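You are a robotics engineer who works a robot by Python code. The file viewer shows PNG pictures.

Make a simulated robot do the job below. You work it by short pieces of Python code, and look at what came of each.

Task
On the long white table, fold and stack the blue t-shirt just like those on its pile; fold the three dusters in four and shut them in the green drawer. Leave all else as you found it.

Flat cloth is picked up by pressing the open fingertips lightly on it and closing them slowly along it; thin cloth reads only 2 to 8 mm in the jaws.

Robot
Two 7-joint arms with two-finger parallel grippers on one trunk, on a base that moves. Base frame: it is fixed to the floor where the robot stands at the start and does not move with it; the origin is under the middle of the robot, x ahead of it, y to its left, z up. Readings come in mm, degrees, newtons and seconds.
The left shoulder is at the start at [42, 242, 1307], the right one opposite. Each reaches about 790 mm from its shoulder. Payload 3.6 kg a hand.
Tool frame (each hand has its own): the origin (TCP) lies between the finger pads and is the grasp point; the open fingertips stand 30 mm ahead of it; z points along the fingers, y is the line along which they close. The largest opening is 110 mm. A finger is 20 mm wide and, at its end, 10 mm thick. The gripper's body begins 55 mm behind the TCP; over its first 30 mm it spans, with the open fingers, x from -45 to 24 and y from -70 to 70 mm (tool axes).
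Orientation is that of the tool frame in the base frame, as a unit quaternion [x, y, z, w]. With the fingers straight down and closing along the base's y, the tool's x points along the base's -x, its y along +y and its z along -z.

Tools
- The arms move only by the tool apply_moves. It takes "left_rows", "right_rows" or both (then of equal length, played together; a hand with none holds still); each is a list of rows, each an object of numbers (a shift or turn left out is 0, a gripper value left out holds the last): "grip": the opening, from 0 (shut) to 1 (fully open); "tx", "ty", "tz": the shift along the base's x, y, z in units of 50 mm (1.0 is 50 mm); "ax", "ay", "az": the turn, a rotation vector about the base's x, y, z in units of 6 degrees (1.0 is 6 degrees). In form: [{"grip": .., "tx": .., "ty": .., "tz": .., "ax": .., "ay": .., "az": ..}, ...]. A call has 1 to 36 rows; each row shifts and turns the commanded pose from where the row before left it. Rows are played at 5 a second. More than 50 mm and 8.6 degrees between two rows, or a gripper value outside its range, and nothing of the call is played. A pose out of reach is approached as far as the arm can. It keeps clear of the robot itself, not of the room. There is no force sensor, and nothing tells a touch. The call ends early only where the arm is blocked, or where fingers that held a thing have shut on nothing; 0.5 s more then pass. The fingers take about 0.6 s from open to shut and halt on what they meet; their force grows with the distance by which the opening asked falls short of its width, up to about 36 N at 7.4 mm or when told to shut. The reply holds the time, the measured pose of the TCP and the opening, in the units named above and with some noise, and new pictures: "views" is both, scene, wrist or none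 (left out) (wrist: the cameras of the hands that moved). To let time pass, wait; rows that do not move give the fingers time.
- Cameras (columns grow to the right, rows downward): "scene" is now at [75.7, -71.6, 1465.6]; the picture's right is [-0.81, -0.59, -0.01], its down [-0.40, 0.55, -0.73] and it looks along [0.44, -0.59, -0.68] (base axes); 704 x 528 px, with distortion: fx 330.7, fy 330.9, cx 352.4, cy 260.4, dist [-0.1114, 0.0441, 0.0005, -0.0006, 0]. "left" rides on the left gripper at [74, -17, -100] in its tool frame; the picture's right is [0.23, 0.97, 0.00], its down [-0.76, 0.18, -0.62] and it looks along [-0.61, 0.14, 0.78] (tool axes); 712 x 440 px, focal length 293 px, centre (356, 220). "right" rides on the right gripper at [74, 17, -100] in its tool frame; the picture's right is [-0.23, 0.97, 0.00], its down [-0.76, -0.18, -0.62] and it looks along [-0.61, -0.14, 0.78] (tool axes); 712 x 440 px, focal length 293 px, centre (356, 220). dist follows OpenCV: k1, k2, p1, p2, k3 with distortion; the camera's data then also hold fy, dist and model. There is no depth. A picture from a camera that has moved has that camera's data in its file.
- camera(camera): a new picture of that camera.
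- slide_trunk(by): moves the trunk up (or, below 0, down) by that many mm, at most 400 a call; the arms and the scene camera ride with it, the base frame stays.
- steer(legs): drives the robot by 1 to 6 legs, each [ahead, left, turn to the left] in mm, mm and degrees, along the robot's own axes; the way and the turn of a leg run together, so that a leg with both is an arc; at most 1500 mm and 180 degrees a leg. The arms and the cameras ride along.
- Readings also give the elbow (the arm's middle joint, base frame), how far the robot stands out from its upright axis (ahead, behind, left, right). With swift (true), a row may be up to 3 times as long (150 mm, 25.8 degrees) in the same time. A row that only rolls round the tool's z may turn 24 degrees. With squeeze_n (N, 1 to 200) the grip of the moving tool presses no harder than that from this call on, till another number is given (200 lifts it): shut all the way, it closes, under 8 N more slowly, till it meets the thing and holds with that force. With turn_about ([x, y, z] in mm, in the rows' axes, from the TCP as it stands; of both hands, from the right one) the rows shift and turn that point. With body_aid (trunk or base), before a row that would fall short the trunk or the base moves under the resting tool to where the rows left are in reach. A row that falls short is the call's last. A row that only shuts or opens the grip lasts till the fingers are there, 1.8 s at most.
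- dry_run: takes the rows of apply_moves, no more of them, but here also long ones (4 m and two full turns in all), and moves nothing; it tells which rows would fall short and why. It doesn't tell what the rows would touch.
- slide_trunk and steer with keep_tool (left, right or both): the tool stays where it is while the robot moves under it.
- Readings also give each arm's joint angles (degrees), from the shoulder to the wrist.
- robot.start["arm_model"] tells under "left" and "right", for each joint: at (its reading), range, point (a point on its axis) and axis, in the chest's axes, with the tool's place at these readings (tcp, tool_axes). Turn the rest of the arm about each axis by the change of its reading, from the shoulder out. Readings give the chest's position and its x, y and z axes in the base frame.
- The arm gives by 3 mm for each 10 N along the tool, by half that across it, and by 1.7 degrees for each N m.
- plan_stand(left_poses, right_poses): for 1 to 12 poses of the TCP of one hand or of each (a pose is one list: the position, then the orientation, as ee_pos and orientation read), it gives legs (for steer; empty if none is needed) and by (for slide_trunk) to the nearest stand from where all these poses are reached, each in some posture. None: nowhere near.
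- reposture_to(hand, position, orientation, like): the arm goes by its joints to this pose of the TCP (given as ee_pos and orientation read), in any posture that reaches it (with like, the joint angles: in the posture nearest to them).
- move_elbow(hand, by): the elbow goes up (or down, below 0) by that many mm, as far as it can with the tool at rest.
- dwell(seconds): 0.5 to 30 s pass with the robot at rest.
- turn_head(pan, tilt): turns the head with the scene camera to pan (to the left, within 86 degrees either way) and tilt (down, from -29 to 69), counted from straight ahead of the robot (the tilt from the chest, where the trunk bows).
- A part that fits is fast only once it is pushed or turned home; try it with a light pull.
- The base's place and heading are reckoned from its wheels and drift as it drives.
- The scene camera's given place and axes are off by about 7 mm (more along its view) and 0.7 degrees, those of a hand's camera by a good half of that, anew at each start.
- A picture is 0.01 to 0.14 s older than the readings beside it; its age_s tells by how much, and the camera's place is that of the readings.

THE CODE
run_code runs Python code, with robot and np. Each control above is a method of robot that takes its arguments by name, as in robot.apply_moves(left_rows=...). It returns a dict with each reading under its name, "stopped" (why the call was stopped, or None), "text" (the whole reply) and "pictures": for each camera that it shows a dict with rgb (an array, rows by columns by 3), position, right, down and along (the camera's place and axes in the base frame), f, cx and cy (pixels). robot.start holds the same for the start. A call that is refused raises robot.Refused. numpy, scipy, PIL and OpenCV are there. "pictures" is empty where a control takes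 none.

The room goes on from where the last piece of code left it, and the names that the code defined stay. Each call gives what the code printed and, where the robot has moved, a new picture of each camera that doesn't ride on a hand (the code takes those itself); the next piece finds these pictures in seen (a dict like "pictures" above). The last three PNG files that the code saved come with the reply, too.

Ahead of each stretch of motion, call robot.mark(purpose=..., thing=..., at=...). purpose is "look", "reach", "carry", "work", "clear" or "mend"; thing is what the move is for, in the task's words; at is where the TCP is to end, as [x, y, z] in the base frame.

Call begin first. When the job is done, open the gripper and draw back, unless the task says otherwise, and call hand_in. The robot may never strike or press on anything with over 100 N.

Request:
begin()

```text
The code runs in /workdir/runs/start0.
time: 0.0
left_ee_pos: [344.5, -18.9, 937.6]
left_orientation: [0.004, 1.0, 0.001, 0.003]
left_gripper_width: 110.0
left_joint angles: [51.7, 8.5, -77.1, 95.4, 90.6, -120.9, 120.2]
left_elbow: [279.0, 259.9, 1103.0]
right_ee_pos: [376.6, -398.5, 935.7]
right_orientation: [-0.003, 1.0, 0.004, 0.001]
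right_gripper_width: 110.0
right_joint angles: [12.0, 25.9, 7.1, 101.8, 146.6, 148.1, 118.4]
right_elbow: [111.9, -381.0, 1035.0]
trunk travel left (down, up): [-421.0, 342.0]
robot x, y, heading: [1.4, 1.1, 0.0]
stands out: [430.0, 280.0, 320.0, 470.0]
chest position: [8.7, -0.1, 1310.0]
chest axes: [[0.9987, 0.0, -0.0507], [0.0, 1.0, 0.0002], [0.0507, -0.0002, 0.9987]]
head pan, tilt: [-53.8, 43.4]
at 0 s; pictures: scene
```

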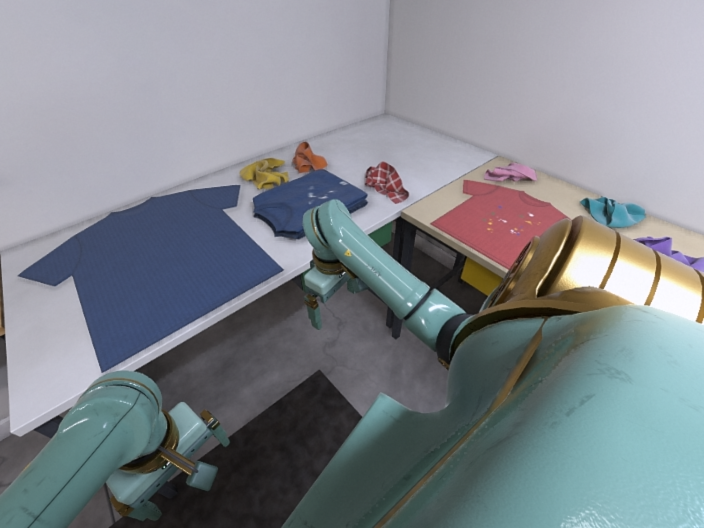

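```python
import pprint, os
s=robot.start
for k,v in s.items():
    if k=='pictures':
        for c,p in v.items():
            print(c,{a:(b if a!='rgb' else b.shape) for a,b in p.items()})
    elif k!='text': print(k, pprint.pformat(v,width=200))
from PIL import Image
im=Image.fromarray(s['pictures']['scene']['rgb'])
im.resize((1408,1056),Image.LANCZOS).save('a.png')
print([m for m in dir(robot) if not m.startswith('_')])
```

```text
stopped None
time 0.0
left_ee_pos [344.5, -18.9, 937.6]
left_orientation [0.004, 1.0, 0.001, 0.003]
left_gripper_width 110.0
left_joint angles [51.7, 8.5, -77.1, 95.4, 90.6, -120.9, 120.2]
left_elbow [279.0, 259.9, 1103.0]
right_ee_pos [376.6, -398.5, 935.7]
right_orientation [-0.003, 1.0, 0.004, 0.001]
right_gripper_width 110.0
right_joint angles [12.0, 25.9, 7.1, 101.8, 146.6, 148.1, 118.4]
right_elbow [111.9, -381.0, 1035.0]
trunk travel left (down, up) [-421.0, 342.0]
robot x, y, heading [1.4, 1.1, 0.0]
stands out [430.0, 280.0, 320.0, 470.0]
chest position [8.7, -0.1, 1310.0]
chest axes [[0.9987, 0.0, -0.0507], [0.0, 1.0, 0.0002], [0.0507, -0.0002, 0.9987]]
head pan, tilt [-53.8, 43.4]
scene {'position': array([  75.7,  -71.6, 1465.6]), 'right': array([-0.8067, -0.5909, -0.0083]), 'down': array([-0.3988,  0.5548, -0.7302]), 'along': array([ 0.4361, -0.5857, -0.6832]), 'f': 330.7, 'cx': 352.4, 'cy': 260.4, 'fy': 330.9, 'dist': array([-0.1114,  0.0441,  0.0005, -0.0006,  0.    ]), 'model': 'radial', 'age_s': 0.041, 'rgb': (528, 704, 3)}
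right {'position': array([ 302.9, -382.8, 1035.8]), 'right': array([0.222 , 0.975 , 0.0086]), 'down': array([ 0.7621, -0.179 ,  0.6222]), 'along': array([ 0.6082, -0.1315, -0.7829]), 'f': 293.2, 'cx': 356.0, 'cy': 220.0, 'age_s': 0.036, 'rgb': (440, 712, 3)}
left {'position': array([ 270.2,  -36. , 1038. ]), 'right': array([-0.2192,  0.9757, -0.001 ]), 'down': array([0.7592, 0.1711, 0.628 ]), 'along': array([ 0.6129,  0.1369, -0.7782]), 'f': 293.2, 'cx': 356.0, 'cy': 220.0, 'age_s': 0.019, 'rgb': (440, 712, 3)}
arm_model {'left': {'at': [51.66, 8.48, -77.08, 95.42, 90.62, -120.89, 120.21],
          'axis': [[0.0, -1.0, 0.0002],
                   [0.6283, 0.0001, 0.778],
                   [-0.7694, -0.1474, 0.6215],
                   [-0.5867, -0.2213, -0.7789],
                   [-0.1785, 0.9736, -0.1422],
                   [-0.7677, 0.4409, 0.465],
                   [-0.0471, -0.0012, 0.9989]],
          'point': [[33.4, 173.9, -1.5], [33.4, 241.9, -1.5], [105.4, 255.7, -59.6], [280.8, 259.8, -192.9], [320.3, 171.7, -197.6], [355.3, -19.0, -169.8], [357.9, -18.9, -224.7]],
          'range': [[-66.0, 170.0], [-23.0, 147.0], [-147.0, 147.0], [2.0, 144.0], [-164.0, 164.0], [-164.0, 164.0], [-172.0, 172.0]],
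          'slides': [False, False, False, False, False, False, False],
          'tcp': [364.2, -18.8, -359.6],
          'tool_axes': [[-0.9989, 0.0078, -0.0471], [0.0077, 1.0, 0.0015], [0.0471, 0.0012, -0.9989]]},
 'right': {'at': [12.01, 25.95, 7.11, 101.8, 146.65, 148.14, 118.4],
           'axis': [[0.0, -1.0, 0.0002],
                    [-0.9802, 0.0, -0.198],
                    [0.1781, -0.4377, -0.8813],
                    [-0.2073, -0.8922, 0.4012],
                    [0.9052, -0.0194, 0.4246],
                    [0.7793, 0.4209, -0.4643],
                    [0.0416, 0.0093, -0.9991]],
           'point': [[33.4, -173.5, -1.4], [33.4, -241.5, -1.4], [50.1, -282.5, -83.9], [117.0, -381.3, -269.1], [211.3, -396.2, -253.6], [388.5, -400.0, -170.5], [390.8, -399.5, -225.4]],
           'range': [[-66.0, 170.0], [-23.0, 147.0], [-147.0, 147.0], [2.0, 144.0], [-164.0, 164.0], [-164.0, 164.0], [-172.0, 172.0]],
           'slides': [False, False, False, False, False, False, False],
           'tcp': [396.4, -398.3, -360.3],
           'tool_axes': [[-0.9991, -0.0057, -0.0417], [-0.0061, 0.9999, 0.009], [0.0416, 0.0093, -0.9991]]}}
['Refused', 'start']
at 0 s; pictures: a.png
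```

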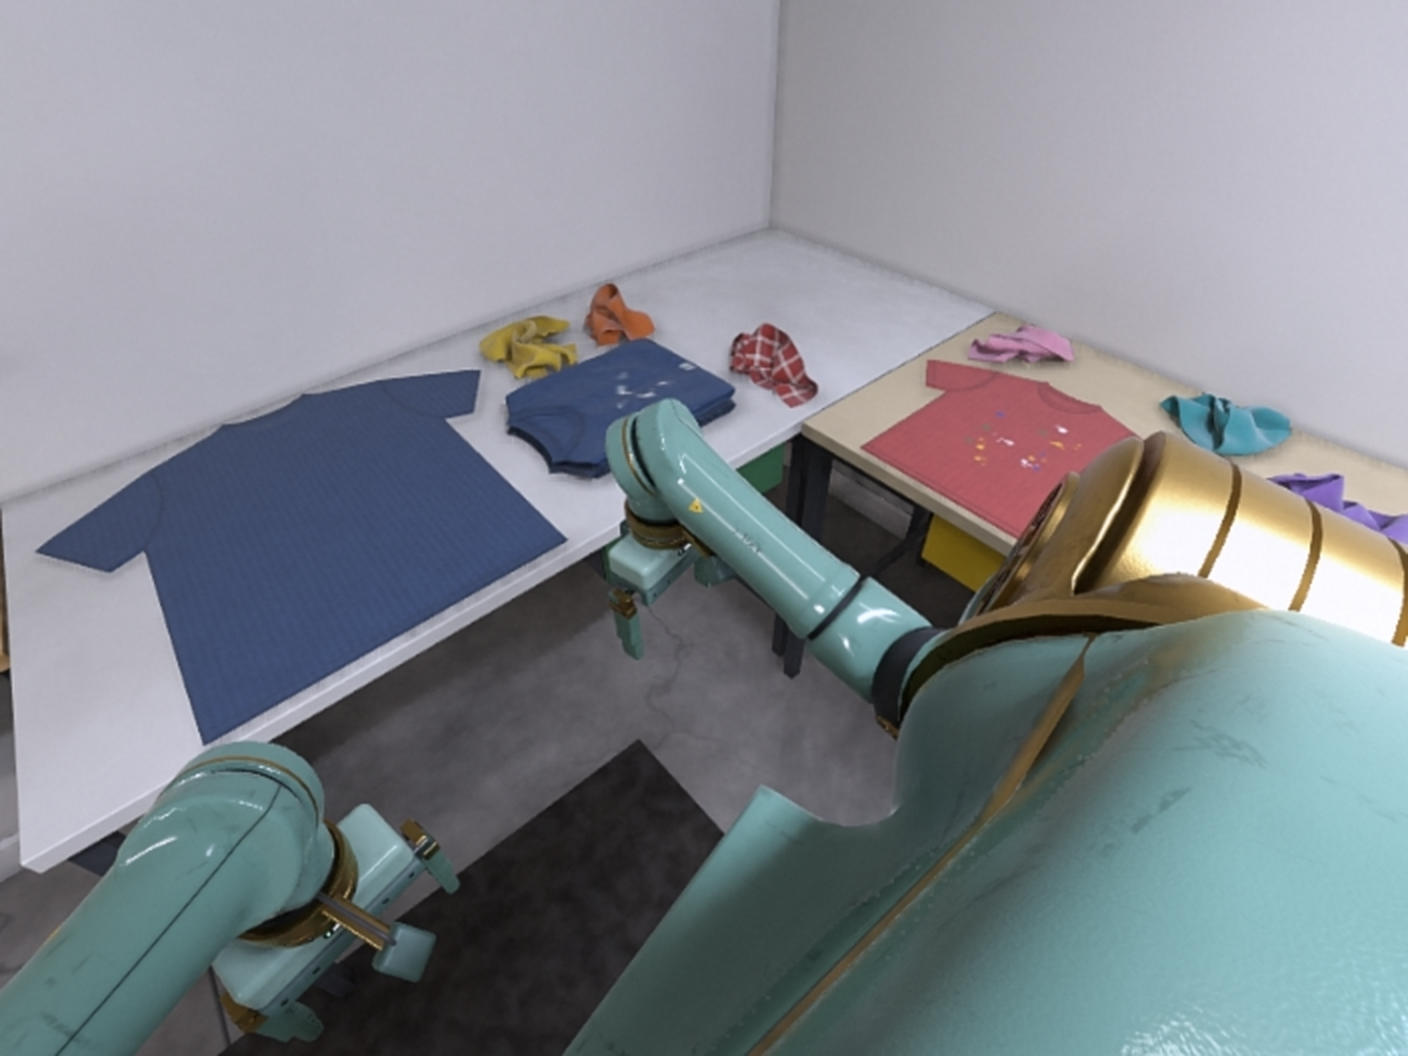

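```python
import cv2
from scipy.spatial.transform import Rotation as Rot
np.set_printoptions(precision=1,suppress=True,linewidth=200)
def ray(p,uv):
    uv=np.atleast_2d(np.array(uv,float))
    K=np.array([[p['f'],0,p['cx']],[0,p.get('fy',p['f']),p['cy']],[0,0,1]])
    d=np.array(p.get('dist',np.zeros(5)),float)
    n=cv2.undistortPointsIter(uv.reshape(-1,1,2),K,d,None,None,(3,100,1e-9)).reshape(-1,2)
    r=n[:,:1]*np.array(p['right'])+n[:,1:]*np.array(p['down'])+np.array(p['along'])
    return r/np.linalg.norm(r,axis=1,keepdims=True)
def onz(p,uv,z):
    r=ray(p,uv);c=np.array(p['position'],float)
    t=(z-c[2])/r[:,2]
    return c+t[:,None]*r
def proj(p,X):
    X=np.atleast_2d(np.array(X,float))-np.array(p['position'],float)
    x=X@np.array(p['right']);y=X@np.array(p['down']);z=X@np.array(p['along'])
    a=x/z;b=y/z
    d=np.array(p.get('dist',np.zeros(5)),float);r2=a*a+b*b
    k=1+d[0]*r2+d[1]*r2*r2+d[4]*r2**3
    a2=a*k+2*d[2]*a*b+d[3]*(r2+2*a*a);b2=b*k+d[2]*(r2+2*b*b)+2*d[3]*a*b
    o=np.c_[p['f']*a2+p['cx'],p.get('fy',p['f'])*b2+p['cy']]
    o[z<=1]=-1e4
    o[r2>3.5]=-1e4
    return o
def tri(obs):
    A=np.zeros((3,3));b=np.zeros(3);L=[]
    for p,uv in obs:
        r=ray(p,uv)[0];c=np.array(p['position'],float);M=np.eye(3)-np.outer(r,r);A+=M;b+=M@c;L.append((M,c))
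    X=np.linalg.solve(A,b)
    return X,[round(float(np.linalg.norm(M@(X-c))),1) for M,c in L]
def save(p,name,box=None,sc=2):
    im=Image.fromarray(p['rgb'] if isinstance(p,dict) else p)
    if box: im=im.crop(box)
    im.resize((int(im.width*sc),int(im.height*sc)),Image.LANCZOS).save(name)
P0=s['pictures']
save(P0['left'],'l.png');save(P0['right'],'r.png')
save(P0['scene'],'a.png',(220,120,440,260),6)
```

```text
at 0 s; pictures: l.png, r.png, a.png
```

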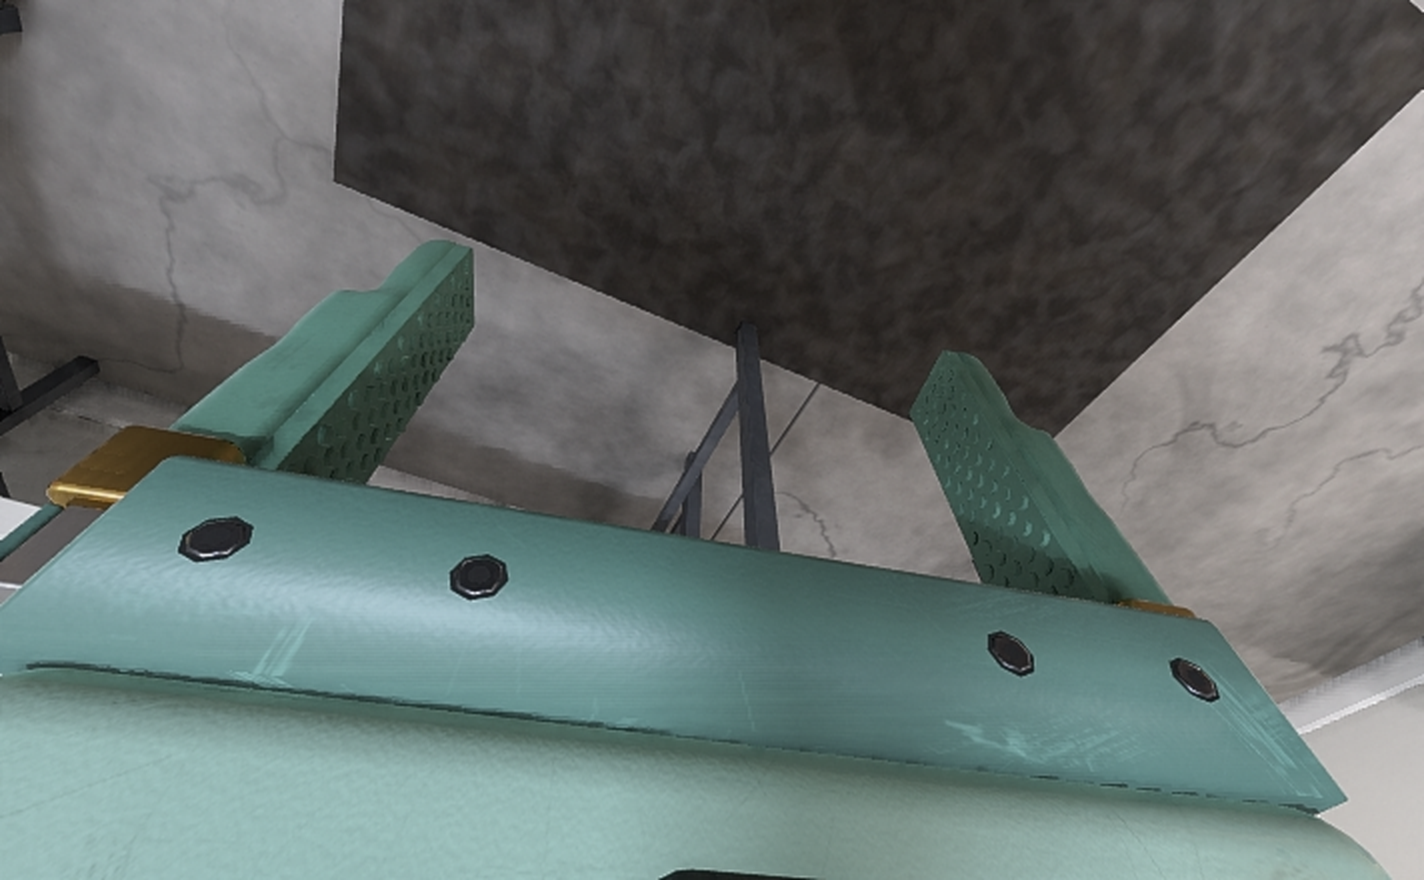

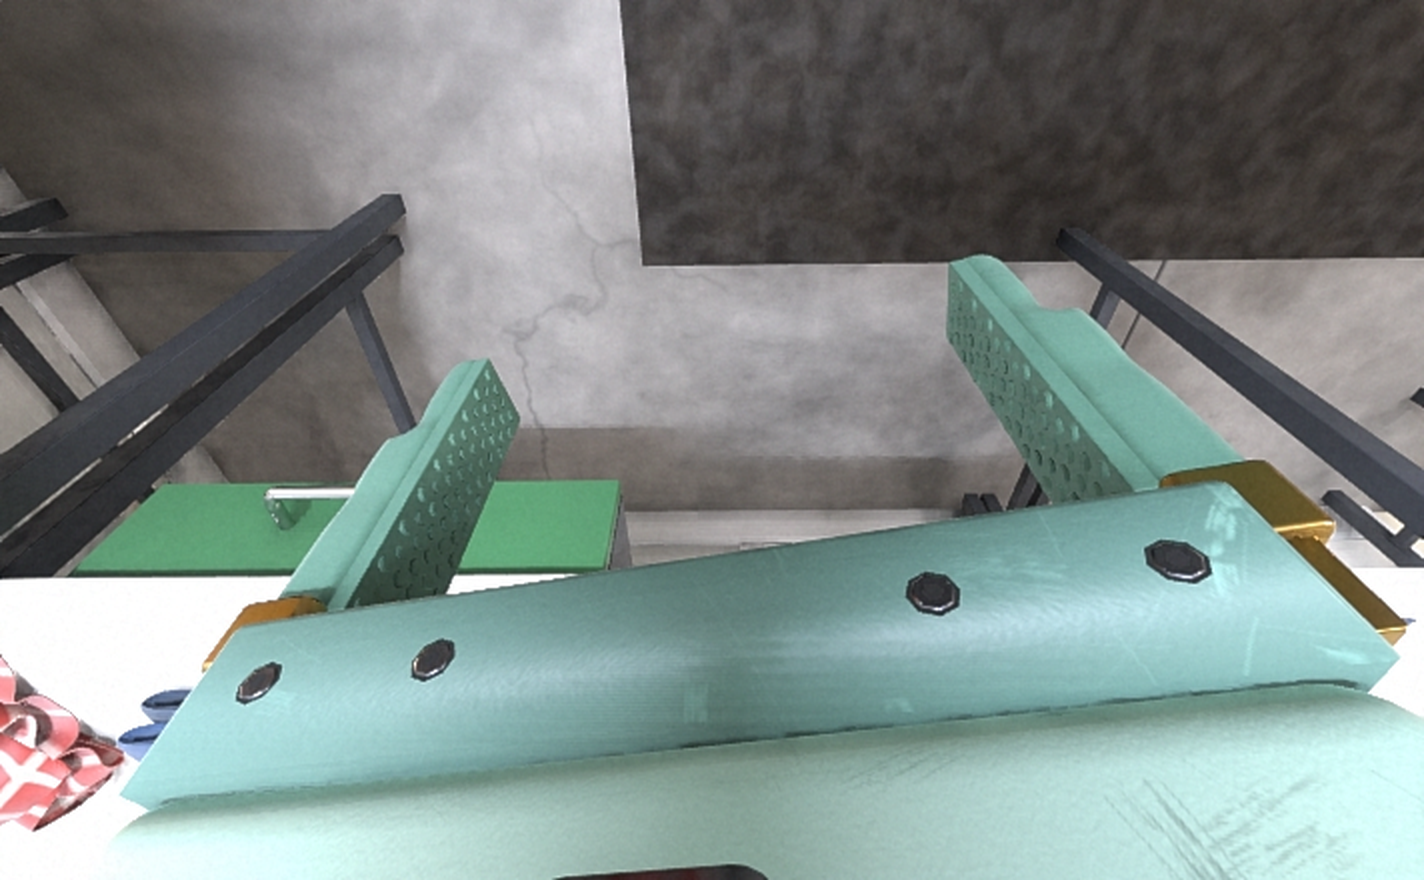

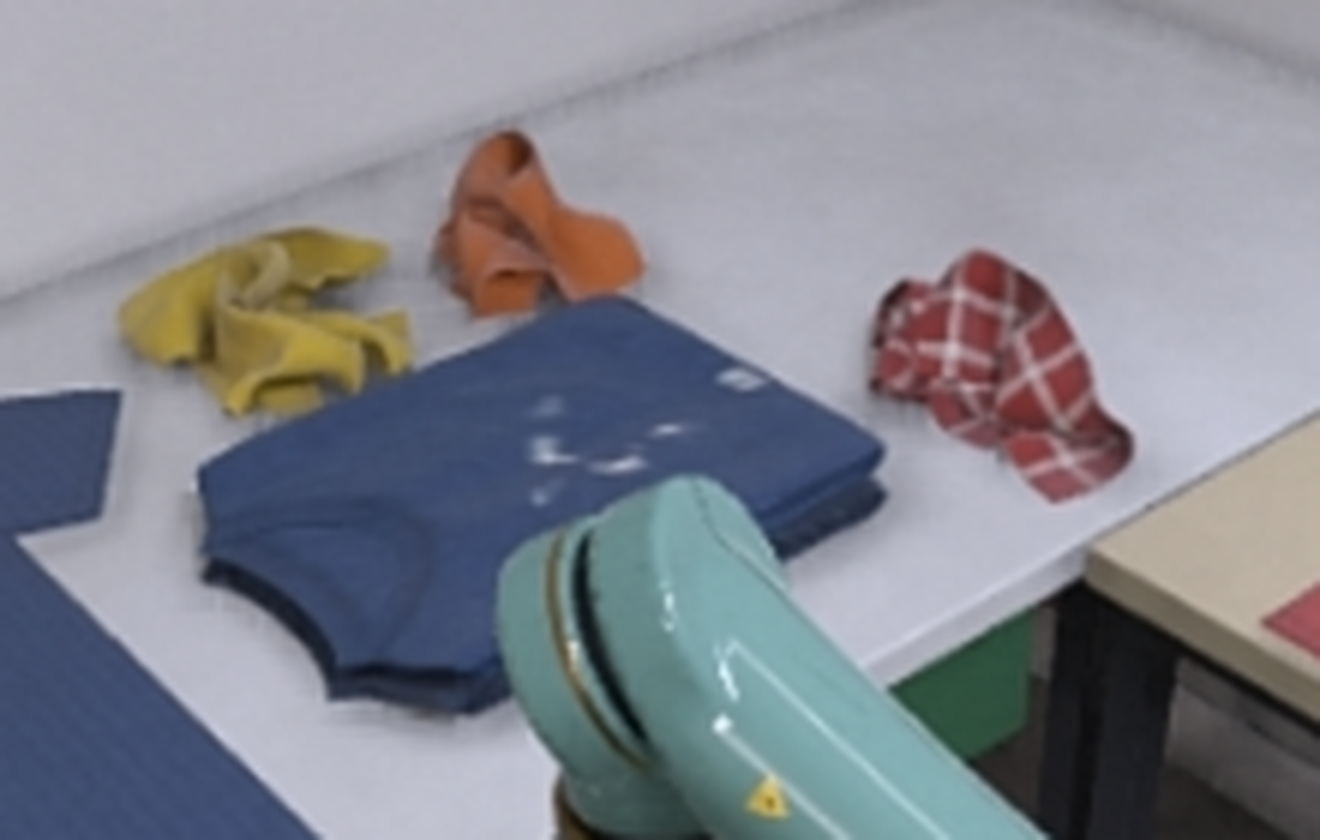

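```python
S=P0['scene']
pts={'tab FL':(22/2,862/2),'tab BL':(2/2,502/2),'tab BR':(772/2,228/2),'tab FR':(997/2,311/2),'beige corner':(802/2,421/2),
'hemL':(203/2,745/2),'hemR':(567/2,540/2),'pitL':(145/2,550/2),'pitR':(445/2,419/2),'slL1':(37/2,551/2),'slL2':(110/2,573/2),'slR1':(480/2,370/2),'slR2':(475/2,412/2),'neckL':(222/2,426/2),'neckR':(303/2,394/2)}
for z in (700,750,800):
    print(z)
    for k,v in pts.items(): print('  ',k,onz(S,v,z)[0])
print('floor: rug corner',onz(S,(320,370),0),onz(P0['right'],(321,132),0),onz(P0['left'],(167,90),0))
print(tri([(S,(320,370)),(P0['right'],(321,132)),(P0['left'],(167,90))]))
print('leg',onz(S,(396,338),0),onz(P0['right'],(201,100),0))
```

```text
700
   tab FL [863.  193.1 700. ]
   tab BL [1685.3   11.8  700. ]
   tab BR [ 1229.5 -2017.5   700. ]
   tab FR [  415.1 -1844.7   700. ]
   beige corner [  579.3 -1082.    700. ]
   hemL [844.2   1.5 700. ]
   hemR [ 722.1 -557.4  700. ]
   pitL [1309.5 -101.8  700. ]
   pitR [1188.2 -662.4  700. ]
   slL1 [1468.5   16.1  700. ]
   slL2 [1299.8  -42.2  700. ]
   slR1 [1286.2 -836.   700. ]
   slR2 [1155.6 -716.   700. ]
   neckL [1585.1 -362.7  700. ]
   neckR [1552.  -536.1  700. ]
750
   tab FL [811.6 175.8 750. ]
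   tab BL [1580.2    6.3  750. ]
   tab BR [ 1154.2 -1890.4   750. ]
   tab FR [  392.9 -1728.9   750. ]
   beige corner [  546.4 -1016.    750. ]
   hemL [794.   -3.3 750. ]
   hemR [ 679.9 -525.6  750. ]
   pitL [1228.9  -99.8  750. ]
   pitR [1115.5 -623.8  750. ]
   slL1 [1377.5   10.4  750. ]
   slL2 [1219.9  -44.1  750. ]
   slR1 [1207.2 -786.1  750. ]
   slR2 [1085.1 -673.9  750. ]
   neckL [1486.6 -343.7  750. ]
   neckR [1455.6 -505.8  750. ]
800
   tab FL [760.2 158.5 800. ]
   tab BL [1475.1    0.9  800. ]
   tab BR [ 1078.8 -1763.3   800. ]
   tab FR [  370.8 -1613.1   800. ]
   beige corner [ 513.5 -950.   800. ]
   hemL [743.8  -8.  800. ]
   hemR [ 637.7 -493.9  800. ]
   pitL [1148.3  -97.9  800. ]
   pitR [1042.9 -585.2  800. ]
   slL1 [1286.6    4.7  800. ]
   slL2 [1139.9  -46.   800. ]
   slR1 [1128.1 -736.1  800. ]
   slR2 [1014.5 -631.8  800. ]
   neckL [1388.  -324.7  800. ]
   neckR [1359.2 -475.4  800. ]
floor: rug corner [[ 680.  -610.7    0. ]] [[ 679.5 -590.     0. ]] [[ 680.7 -594.2    0. ]]
(array([ 674.3, -592.9,   14.8]), [11.7, 5.8, 6.1])
leg [[ 477.  -983.5    0. ]] [[ 480.7 -953.     0. ]]
at 0 s; pictures: none, as the robot has not moved
```

```python
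save(P0['scene'],'a.png',(0,330,160,450),8)
save(P0['right'],'r.png',(0,220,180,440),5)
save(P0['scene'],'b.png',(340,170,440,270),10)
```

```text
at 0 s; pictures: a.png, r.png, b.png
```

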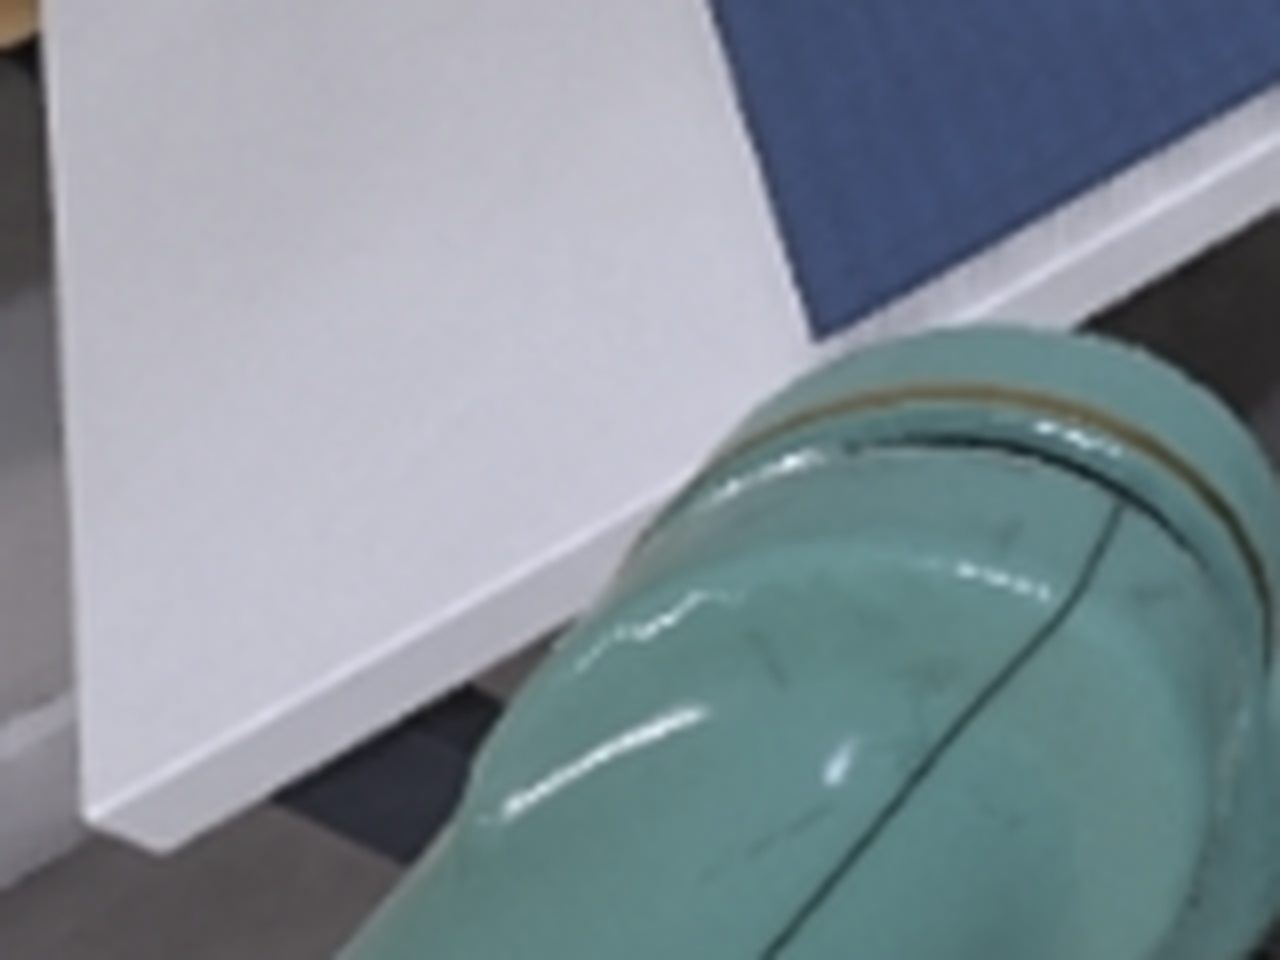

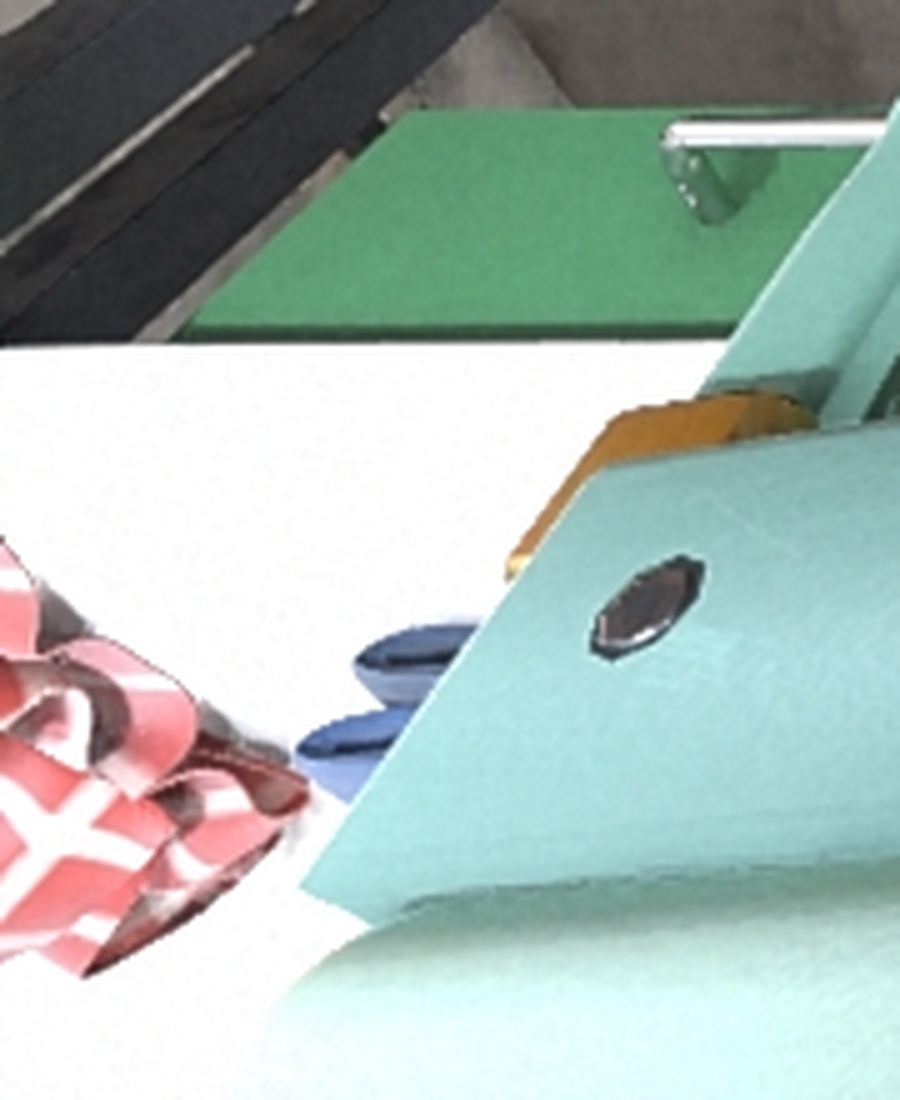

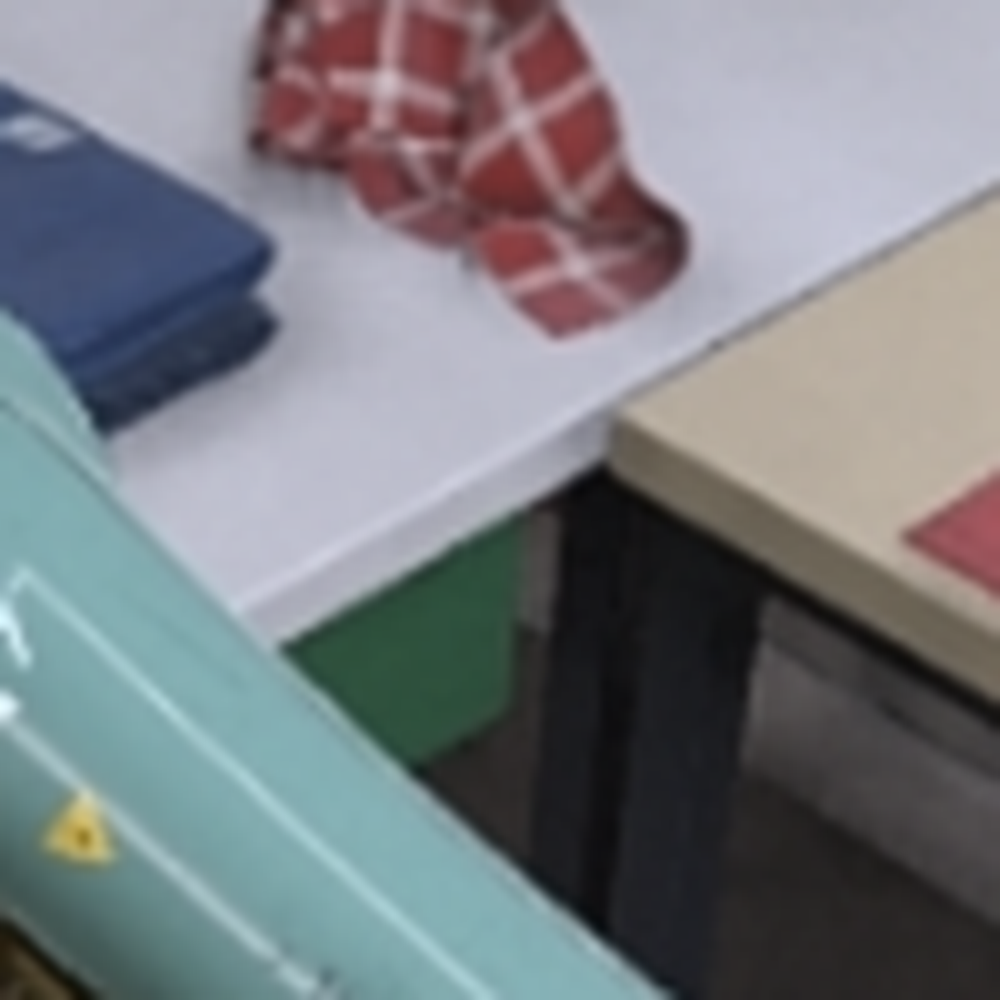

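```python
R0=P0['right']
def c(box0,sc,xy): return (box0[0]+xy[0]/sc-0.5,box0[1]+xy[1]/sc-0.5)
for z in (740,760,780,800,820,840):
    print(z,'scene',onz(S,[c((0,330),8,(162,853)),c((340,170),10,(280,645)),c((340,170),10,(600,470))],z)[:,:2].ravel(),'right',onz(R0,[c((0,220),5,(0,347)),c((0,220),5,(720,341)),(700,284)],z)[:,:2].ravel())
print('drawer bottom corner',tri([(S,c((340,170),10,(510,715))),(R0,c((0,220),5,(410,110)))]))
print('pile corner top',tri([(S,c((340,170),10,(275,250))),(R0,c((0,220),5,(295,750)))]))
print('pile corner low',tri([(S,c((340,170),10,(280,322))),(R0,c((0,220),5,(353,665)))]))
```

```text
740 scene [ 793.9  171.9  576.  -834.1  537.7 -991.4] right [  539.4 -1004.    588.5  -785.8   783.5    69.2]
760 scene [ 774.1  165.2  562.2 -813.1  525.  -966.1] right [ 523.4 -962.   569.2 -758.6  751.    38.6]
780 scene [ 754.3  158.5  548.4 -792.   512.3 -940.7] right [ 507.4 -920.   549.9 -731.3  718.5    8.1]
800 scene [ 734.5  151.8  534.6 -771.   499.5 -915.4] right [ 491.4 -878.   530.6 -704.1  686.   -22.5]
820 scene [ 714.7  145.1  520.8 -750.   486.8 -890. ] right [ 475.4 -836.   511.3 -676.8  653.5  -53. ]
840 scene [ 694.9  138.4  507.  -729.   474.1 -864.7] right [ 459.4 -794.   492.  -649.6  621.   -83.6]
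drawer bottom corner (array([ 564.7, -988.5,  609. ]), [0.4, 0.4])
pile corner top (array([ 657.5, -943.9,  816.5]), [2.1, 2.1])
pile corner low (array([ 647.6, -932.4,  795.2]), [2.7, 2.7])
at 0 s; pictures: none, as the robot has not moved
```

```python
import time
TH=np.radians(-12.3)
def T2B(q):
    q=np.array(q,float);c_,s_=np.cos(TH),np.sin(TH);o=q.copy()
    o[...,0]=c_*q[...,0]-s_*q[...,1];o[...,1]=s_*q[...,0]+c_*q[...,1];return o
def B2T(q):
    q=np.array(q,float);c_,s_=np.cos(TH),-np.sin(TH);o=q.copy()
    o[...,0]=c_*q[...,0]-s_*q[...,1];o[...,1]=s_*q[...,0]+c_*q[...,1];return o
from PIL import ImageDraw
def top(p,name,u=(650,1550),v=(-1650,400),z=778,res=1.5,grid=100,marks=None,gain=1.0):
    us=np.arange(u[1],u[0],-res);vs=np.arange(v[1],v[0],-res)
    V,U=np.meshgrid(vs,us)
    X=T2B(np.stack([U.ravel(),V.ravel(),np.full(U.size,z)],1))
    uv=proj(p,X).astype(np.float32).reshape(U.shape+(2,))
    im=cv2.remap(p['rgb'],uv[...,0],uv[...,1],cv2.INTER_CUBIC)
    if gain!=1: im=np.clip(im*float(gain),0,255).astype(np.uint8)
    raw=im.copy()
    I=Image.fromarray(im);d=ImageDraw.Draw(I,'RGBA')
    if grid:
        for a in np.arange(np.ceil(u[0]/grid)*grid,u[1],grid):
            y=(u[1]-a)/res;d.line([(0,y),(I.width,y)],fill=(0,255,0,70));d.text((2,y-11),str(int(a)),fill=(255,0,0,255))
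        for a in np.arange(np.ceil(v[0]/grid)*grid,v[1],grid):
            x=(v[1]-a)/res;d.line([(x,0),(x,I.height)],fill=(0,255,0,70));d.text((x+2,2),str(int(a)),fill=(255,0,0,255))
    for m in (marks or []):
        x=(v[1]-m[1])/res;y=(u[1]-m[0])/res;d.ellipse([x-3,y-3,x+3,y+3],outline=(255,0,255,255))
    if name: I.save(name)
    return raw
top(S,'a.png')
for k,v in pts.items(): print('  ',k,B2T(onz(S,v,778)[0]))
```

```text
   tab FL [729.4 329.1 778. ]
   tab BL [1485.7  327.3  778. ]
   tab BR [ 1474.  -1540.6   778. ]
   tab FR [  726.3 -1544.8   778. ]
   beige corner [ 724.4 -844.1  778. ]
   hemL [749.6 157.4 778. ]
   hemR [ 749.4 -356.4  778. ]
   pitL [1177.6  155.7  778. ]
   pitR [1178.5 -359.4  778. ]
   slL1 [1294.6  289.6  778. ]
   slL2 [1157.8  206.2  778. ]
   slR1 [1297.7 -493.   778. ]
   slR2 [1160.1 -412.7  778. ]
   neckL [1469.4  -20.5  778. ]
   neckR [1473.6 -179.   778. ]
at 0 s; pictures: a.png
```

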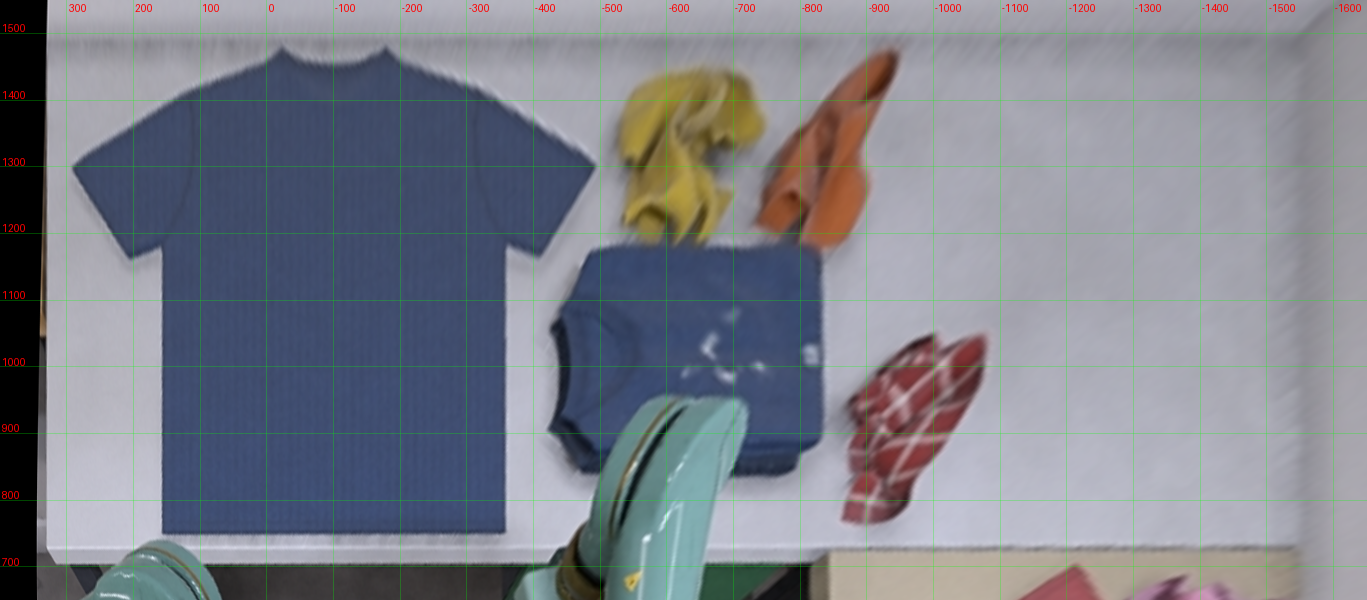

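```python
robot.mark(purpose='look',thing='blue t-shirt and the floor before the table',at=s['left_ee_pos'])
r=robot.turn_head(pan=-5,tilt=45)
S1=r['pictures']['scene'];save(S1,'a.png')
print(r['text'])
def Rdown(yaw=0,lean=0,leandir=0):
    # tool down; yaw (deg, table frame) ; lean: fingers point towards direction leandir (table frame)
    R=Rot.from_euler('z',yaw,degrees=True)*Rot.from_quat([0,1,0,0])
    a=np.radians(leandir);ax=np.array([np.sin(a),-np.cos(a),0])
    return Rot.from_rotvec(ax*np.radians(lean))*R
def poseB(p,R): return list(map(float,T2B(p)))+list(map(float,(Rot.from_euler('z',TH)*R).as_quat()))
for lean in (0,20,40):
  for uu in (1200,1300,1400):
    try:
        o=robot.plan_stand(left_poses=[poseB([uu,100,805],Rdown(0,lean))],right_poses=[poseB([800,-100,805],Rdown(0))])
        print(lean,uu,{k:v for k,v in o.items() if k not in('pictures',)} if o else o)
    except Exception as e: print(e)
```

```text
time: 1.6
left_ee_pos: [344.2, -19.0, 937.5]
left_orientation: [0.004, 1.0, 0.001, 0.003]
left_gripper_width: 110.0
left_joint angles: [51.6, 8.5, -77.1, 95.5, 90.5, -120.9, 120.3]
left_elbow: [279.0, 259.9, 1103.0]
right_ee_pos: [376.4, -398.2, 935.6]
right_orientation: [-0.004, 1.0, 0.004, 0.001]
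right_gripper_width: 110.0
right_joint angles: [11.9, 25.9, 7.2, 101.9, 146.6, 148.1, 118.4]
right_elbow: [111.0, -381.0, 1034.9]
trunk travel left (down, up): [-421.0, 342.0]
robot x, y, heading: [1.4, 1.1, 0.0]
stands out: [430.0, 280.0, 320.0, 470.0]
chest position: [8.7, -0.1, 1310.0]
chest axes: [[0.9987, 0.0, -0.0507], [0.0, 1.0, 0.0001], [0.0507, -0.0001, 0.9987]]
head pan, tilt: [-5.1, 45.0]
0 1200 {'stopped': None, 'text': 'legs: [[450.0, 0.0, 0.0], [0.0, 0.0, -60.0]]\nby: -300.0', 'legs': [[450.0, 0.0, 0.0], [0.0, 0.0, -60.0]], 'by': -300.0}
0 1300 {'stopped': None, 'text': 'legs: [[600.0, -75.0, 0.0], [0.0, 0.0, -60.0]]\nby: -100.0', 'legs': [[600.0, -75.0, 0.0], [0.0, 0.0, -60.0]], 'by': -100.0}
0 1400 {'stopped': None, 'text': 'legs: None\nby: None', 'legs': None, 'by': None}
20 1200 {'stopped': None, 'text': 'legs: [[450.0, -75.0, 0.0], [0.0, 0.0, -30.0]]\nby: -300.0', 'legs': [[450.0, -75.0, 0.0], [0.0, 0.0, -30.0]], 'by': -300.0}
20 1300 {'stopped': None, 'text': 'legs: [[600.0, -75.0, 0.0], [0.0, 0.0, -60.0]]\nby: -100.0', 'legs': [[600.0, -75.0, 0.0], [0.0, 0.0, -60.0]], 'by': -100.0}
20 1400 {'stopped': None, 'text': 'legs: [[600.0, -75.0, 0.0], [0.0, 0.0, -60.0]]\nby: -100.0', 'legs': [[600.0, -75.0, 0.0], [0.0, 0.0, -60.0]], 'by': -100.0}
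40 1200 {'stopped': None, 'text': 'legs: [[375.0, -150.0, 0.0], [0.0, 0.0, -15.0]]\nby: -400.0', 'legs': [[375.0, -150.0, 0.0], [0.0, 0.0, -15.0]], 'by': -400.0}
40 1300 {'stopped': None, 'text': 'legs: [[450.0, 0.0, 0.0], [0.0, 0.0, -60.0]]\nby: -300.0', 'legs': [[450.0, 0.0, 0.0], [0.0, 0.0, -60.0]], 'by': -300.0}
40 1400 {'stopped': None, 'text': 'legs: [[600.0, -75.0, 0.0], [0.0, 0.0, -60.0]]\nby: -100.0', 'legs': [[600.0, -75.0, 0.0], [0.0, 0.0, -60.0]], 'by': -100.0}
at 2 s; pictures: scene, a.png
```

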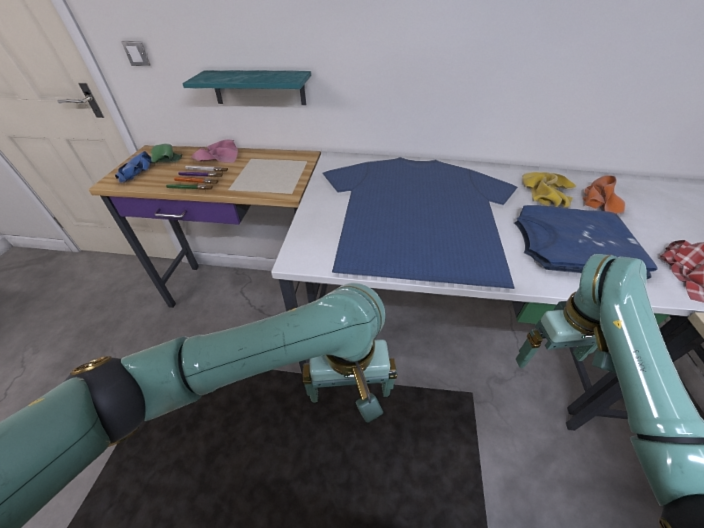

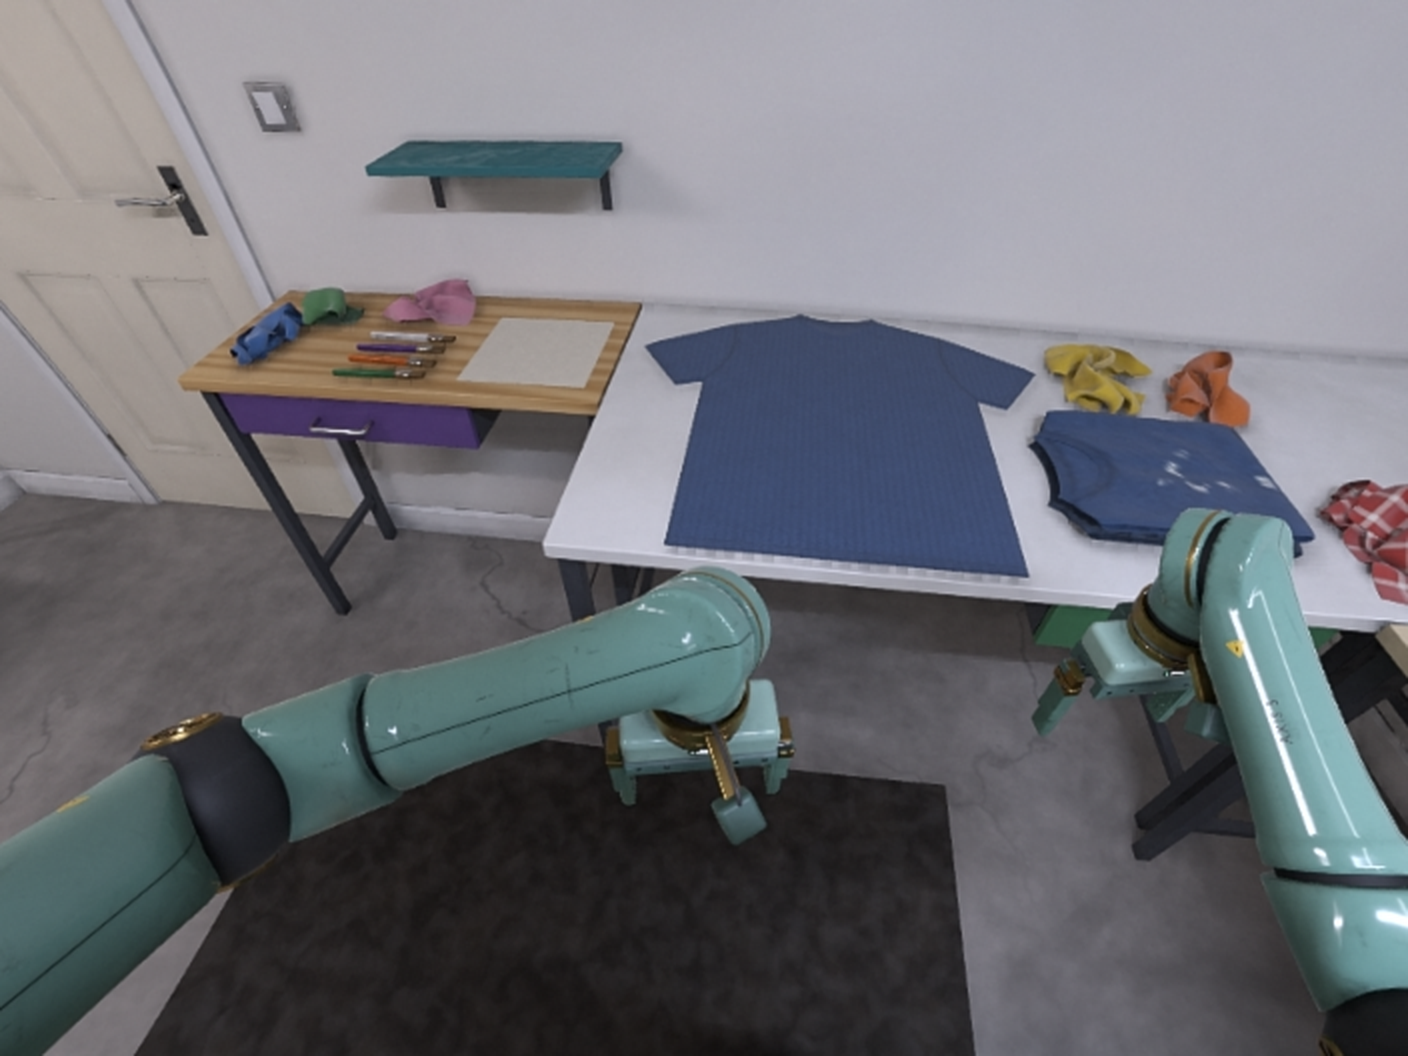

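```python
AM=s['arm_model']
ST={}
def upd(r):
    for k,v in r.items():
        if k not in('pictures','text'): ST[k]=v
    return r
upd(s);upd(r)
def fk(h,q,full=False):
    m=AM[h];R=np.eye(3);t=np.zeros(3);P=[];A=[]
    for i in range(7):
        a=np.array(m['axis'][i]);a=a/np.linalg.norm(a);p=np.array(m['point'][i])
        P.append(R@p+t);A.append(R@a)
        Ri=Rot.from_rotvec(a*np.radians(q[i]-m['at'][i])).as_matrix()
        t=R@(p-Ri@p)+t;R=R@Ri
    tcp=R@np.array(m['tcp'])+t;Rt=R@np.array(m['tool_axes']).T
    return (tcp,Rt,np.array(P),np.array(A)) if full else (tcp,Rt)
for h in('left','right'):
    p,Rm,P,A=fk(h,np.zeros(7),True);print(h,p,'\n',P,'\n',np.round(A,2)*100,'\n',np.round(Rm,2)*100)
def dr(h,pB):
    d=(np.array(pB)-np.array(ST[h+'_ee_pos']))/50
    return robot.dry_run(**{h+'_rows':[dict(tx=d[0],ty=d[1],tz=d[2])]})['text']
for x in (500,550,600,650,700,750,800,850,900):
    print(x,dr('left',[x,242,808]))
```

```text
left [  25.2  241.8 -791.4] 
 [[  33.4  173.9   -1.5]
 [  33.4  241.9   -1.5]
 [  32.5  241.9  -95. ]
 [  59.4  241.9 -313.7]
 [  29.3  241.9 -405.6]
 [  27.3  241.9 -601.5]
 [  26.7  241.9 -656.4]] 
 [[   0. -100.    0.]
 [ 100.   -0.   -1.]
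 [   1.    0.  100.]
 [   0. -100.    0.]
 [   1.    0.  100.]
 [   1.  -87.   50.]
 [   1.    0.  100.]] 
 [[-100.    0.   -1.]
 [   0.  100.   -0.]
 [   1.   -0. -100.]]
right [  25.3 -241.7 -791.3] 
 [[  33.4 -173.5   -1.4]
 [  33.4 -241.5   -1.4]
 [  32.5 -241.5  -95. ]
 [  59.3 -241.5 -313.7]
 [  29.3 -241.5 -405.6]
 [  27.3 -241.5 -601.4]
 [  26.7 -241.6 -656.3]] 
 [[   0. -100.    0.]
 [-100.    0.    1.]
 [  -1.   -0. -100.]
 [  -0. -100.    0.]
 [  -1.   -0. -100.]
 [  -1.  -87.  -50.]
 [  -1.   -0. -100.]] 
 [[-100.    0.   -1.]
 [   0.  100.   -0.]
 [   1.   -0. -100.]]
500 every row is in reach
550 every row is in reach
600 left hand would fall short: row 1 (row 1: the arm is stretched; short by 49.0 mm and 0.0 degrees; the last pose is in reach with the trunk moved by -150.0 mm; with body_aid the robot looks for a place from which the rows are in reach)
650 left hand would fall short: row 1 (row 1: the arm is stretched; short by 107.0 mm and 0.0 degrees; the last pose is in reach with the trunk moved by -200.0 mm; with body_aid the robot looks for a place from which the rows are in reach)
700 left hand would fall short: row 1 (row 1: the arm is stretched; short by 161.0 mm and 0.0 degrees; the last pose is in reach with the trunk moved by -300.0 mm; with body_aid the robot looks for a place from which the rows are in reach)
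750 left hand would fall short: row 1 (row 1: the arm is stretched; short by 214.0 mm and 0.0 degrees; the last pose is in reach with the trunk moved by -350.0 mm; with body_aid the robot looks for a place from which the rows are in reach)
800 left hand would fall short: row 1 (row 1: the arm is stretched; short by 265.0 mm and 0.0 degrees; no clear posture reaches the last pose from here; it does with the base 100.0 mm ahead and 0.0 to the left and the trunk moved by -300.0; with body_aid the robot looks for a place from which the rows are in reach)
850 left hand would fall short: row 1 (row 1: the arm is stretched; short by 316.0 mm and 0.0 degrees; no clear posture reaches the last pose from here; it does with the base 200.0 mm ahead and 0.0 to the left and the trunk moved by -300.0; with body_aid the robot looks for a place from which the rows are in reach)
900 left hand would fall short: row 1 (row 1: the arm is stretched; short by 366.0 mm and 0.0 degrees; no clear posture reaches the last pose from here; it does with the base 200.0 mm ahead and 0.0 to the left and the trunk moved by -300.0; with body_aid the robot looks for a place from which the rows are in reach)
at 2 s; pictures: scene
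```

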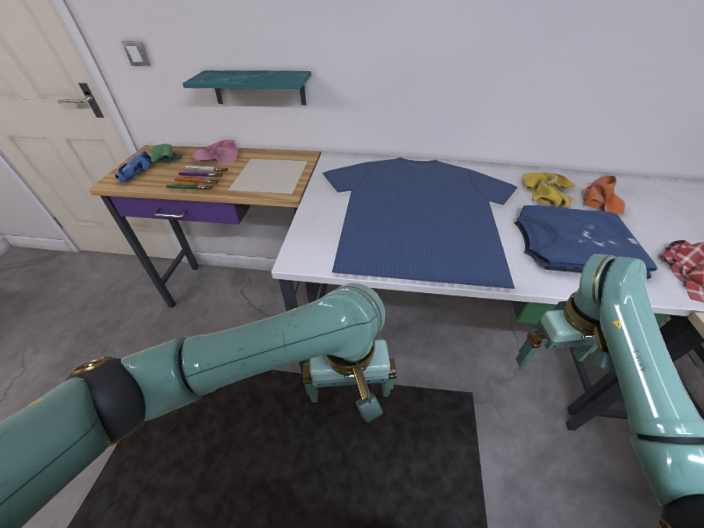

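```python
import re
def need(pB):
    t=dr('left',pB)
    if 'every row' in t: return 0
    m=re.search(r'in reach with the trunk moved by (-?[\d.]+)',t)
    return float(m.group(1)) if m else -999
t0=time.time()
for z in (700,808,1000):
    out=[(x,need([x,242,z])) for x in range(560,860,20)]
    print(z,out)
print(time.time()-t0)
for p in ([1500,0,1000],[1300,0,1000],[0,1500,900],[-1500,0,900],[-1300,0,900]):
    print(p,robot.plan_stand(left_poses=[p+[0,1,0,0]])['text'])
```

```text
700 [(560, -150.0), (580, -200.0), (600, -200.0), (620, -250.0), (640, -250.0), (660, -300.0), (680, -300.0), (700, -350.0), (720, -350.0), (740, -400.0), (760, -350.0), (780, -400.0), (800, -999), (820, -999), (840, -999)]
808 [(560, 0), (580, -100.0), (600, -150.0), (620, -200.0), (640, -200.0), (660, -250.0), (680, -300.0), (700, -300.0), (720, -350.0), (740, -400.0), (760, -350.0), (780, -400.0), (800, -999), (820, -999), (840, -999)]
1000 [(560, 0), (580, 0), (600, 0), (620, 0), (640, -150.0), (660, -100.0), (680, -150.0), (700, -250.0), (720, -350.0), (740, -999), (760, -999), (780, -999), (800, -999), (820, -999), (840, -999)]
9.74821949005127
[1500, 0, 1000] legs: [[975.0, 450.0, 0.0], [0.0, 0.0, -90.0]]
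by: -100.0
[1300, 0, 1000] legs: [[600.0, -75.0, 0.0], [0.0, 0.0, -60.0]]
by: -100.0
[0, 1500, 900] legs: [[75.0, 825.0, 0.0]]
by: -100.0
[-1500, 0, 900] legs: [[-1125.0, -150.0, 0.0]]
by: 0.0
[-1300, 0, 900] legs: [[-900.0, -225.0, 0.0]]
by: -100.0
at 2 s; pictures: scene
```

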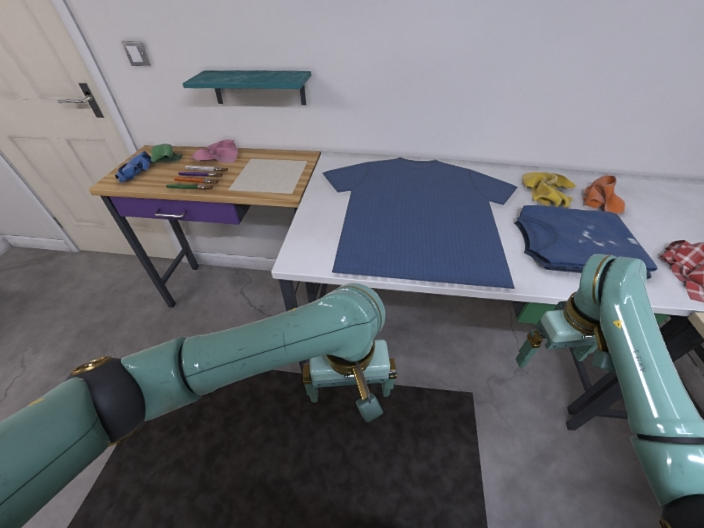

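```python
def ps(L=None,R=None):
    kw={}
    if L: kw['left_poses']=L
    if R: kw['right_poses']=R
    o=robot.plan_stand(**kw)
    if o['legs'] is None: return None
    x,y,hd=ST['robot x, y, heading'];hd=np.radians(hd)
    for a,l,t in o['legs']:
        x+=a*np.cos(hd)-l*np.sin(hd);y+=a*np.sin(hd)+l*np.cos(hd);hd+=np.radians(t)
    return np.round(B2T([x,y])),round(np.degrees(hd-TH)),o['by']
for lean in (0,30,45,60):
    for uu in (1100,1150,1200,1250,1300,1350,1400):
        print(lean,uu,ps([poseB([uu,20,800],Rdown(0,lean))],[poseB([uu,-220,800],Rdown(0,lean))]))
```

```text
0 1100 (array([ 562., -107.]), -3, -200.0)
0 1150 (array([ 562., -107.]), -3, -200.0)
0 1200 None
0 1250 None
0 1300 None
0 1350 None
0 1400 None
30 1100 (array([ 505., -196.]), 12, -200.0)
30 1150 (array([ 562., -107.]), 12, -200.0)
30 1200 (array([ 562., -107.]), -3, -200.0)
30 1250 (array([ 562., -107.]), -3, -200.0)
30 1300 None
30 1350 None
30 1400 None
45 1100 (array([ 415., -139.]), 12, -300.0)
45 1150 (array([ 562., -107.]), 12, -200.0)
45 1200 (array([546., -33.]), -3, -200.0)
45 1250 (array([ 562., -107.]), -3, -200.0)
45 1300 (array([ 562., -107.]), -3, -200.0)
45 1350 None
45 1400 None
60 1100 (array([ 342., -155.]), 12, -400.0)
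60 1150 (array([ 431., -212.]), 12, -300.0)
60 1200 (array([399., -65.]), -3, -400.0)
60 1250 (array([ 562., -107.]), -3, -200.0)
60 1300 (array([ 562., -107.]), -3, -200.0)
60 1350 None
60 1400 None
at 2 s; pictures: scene
```

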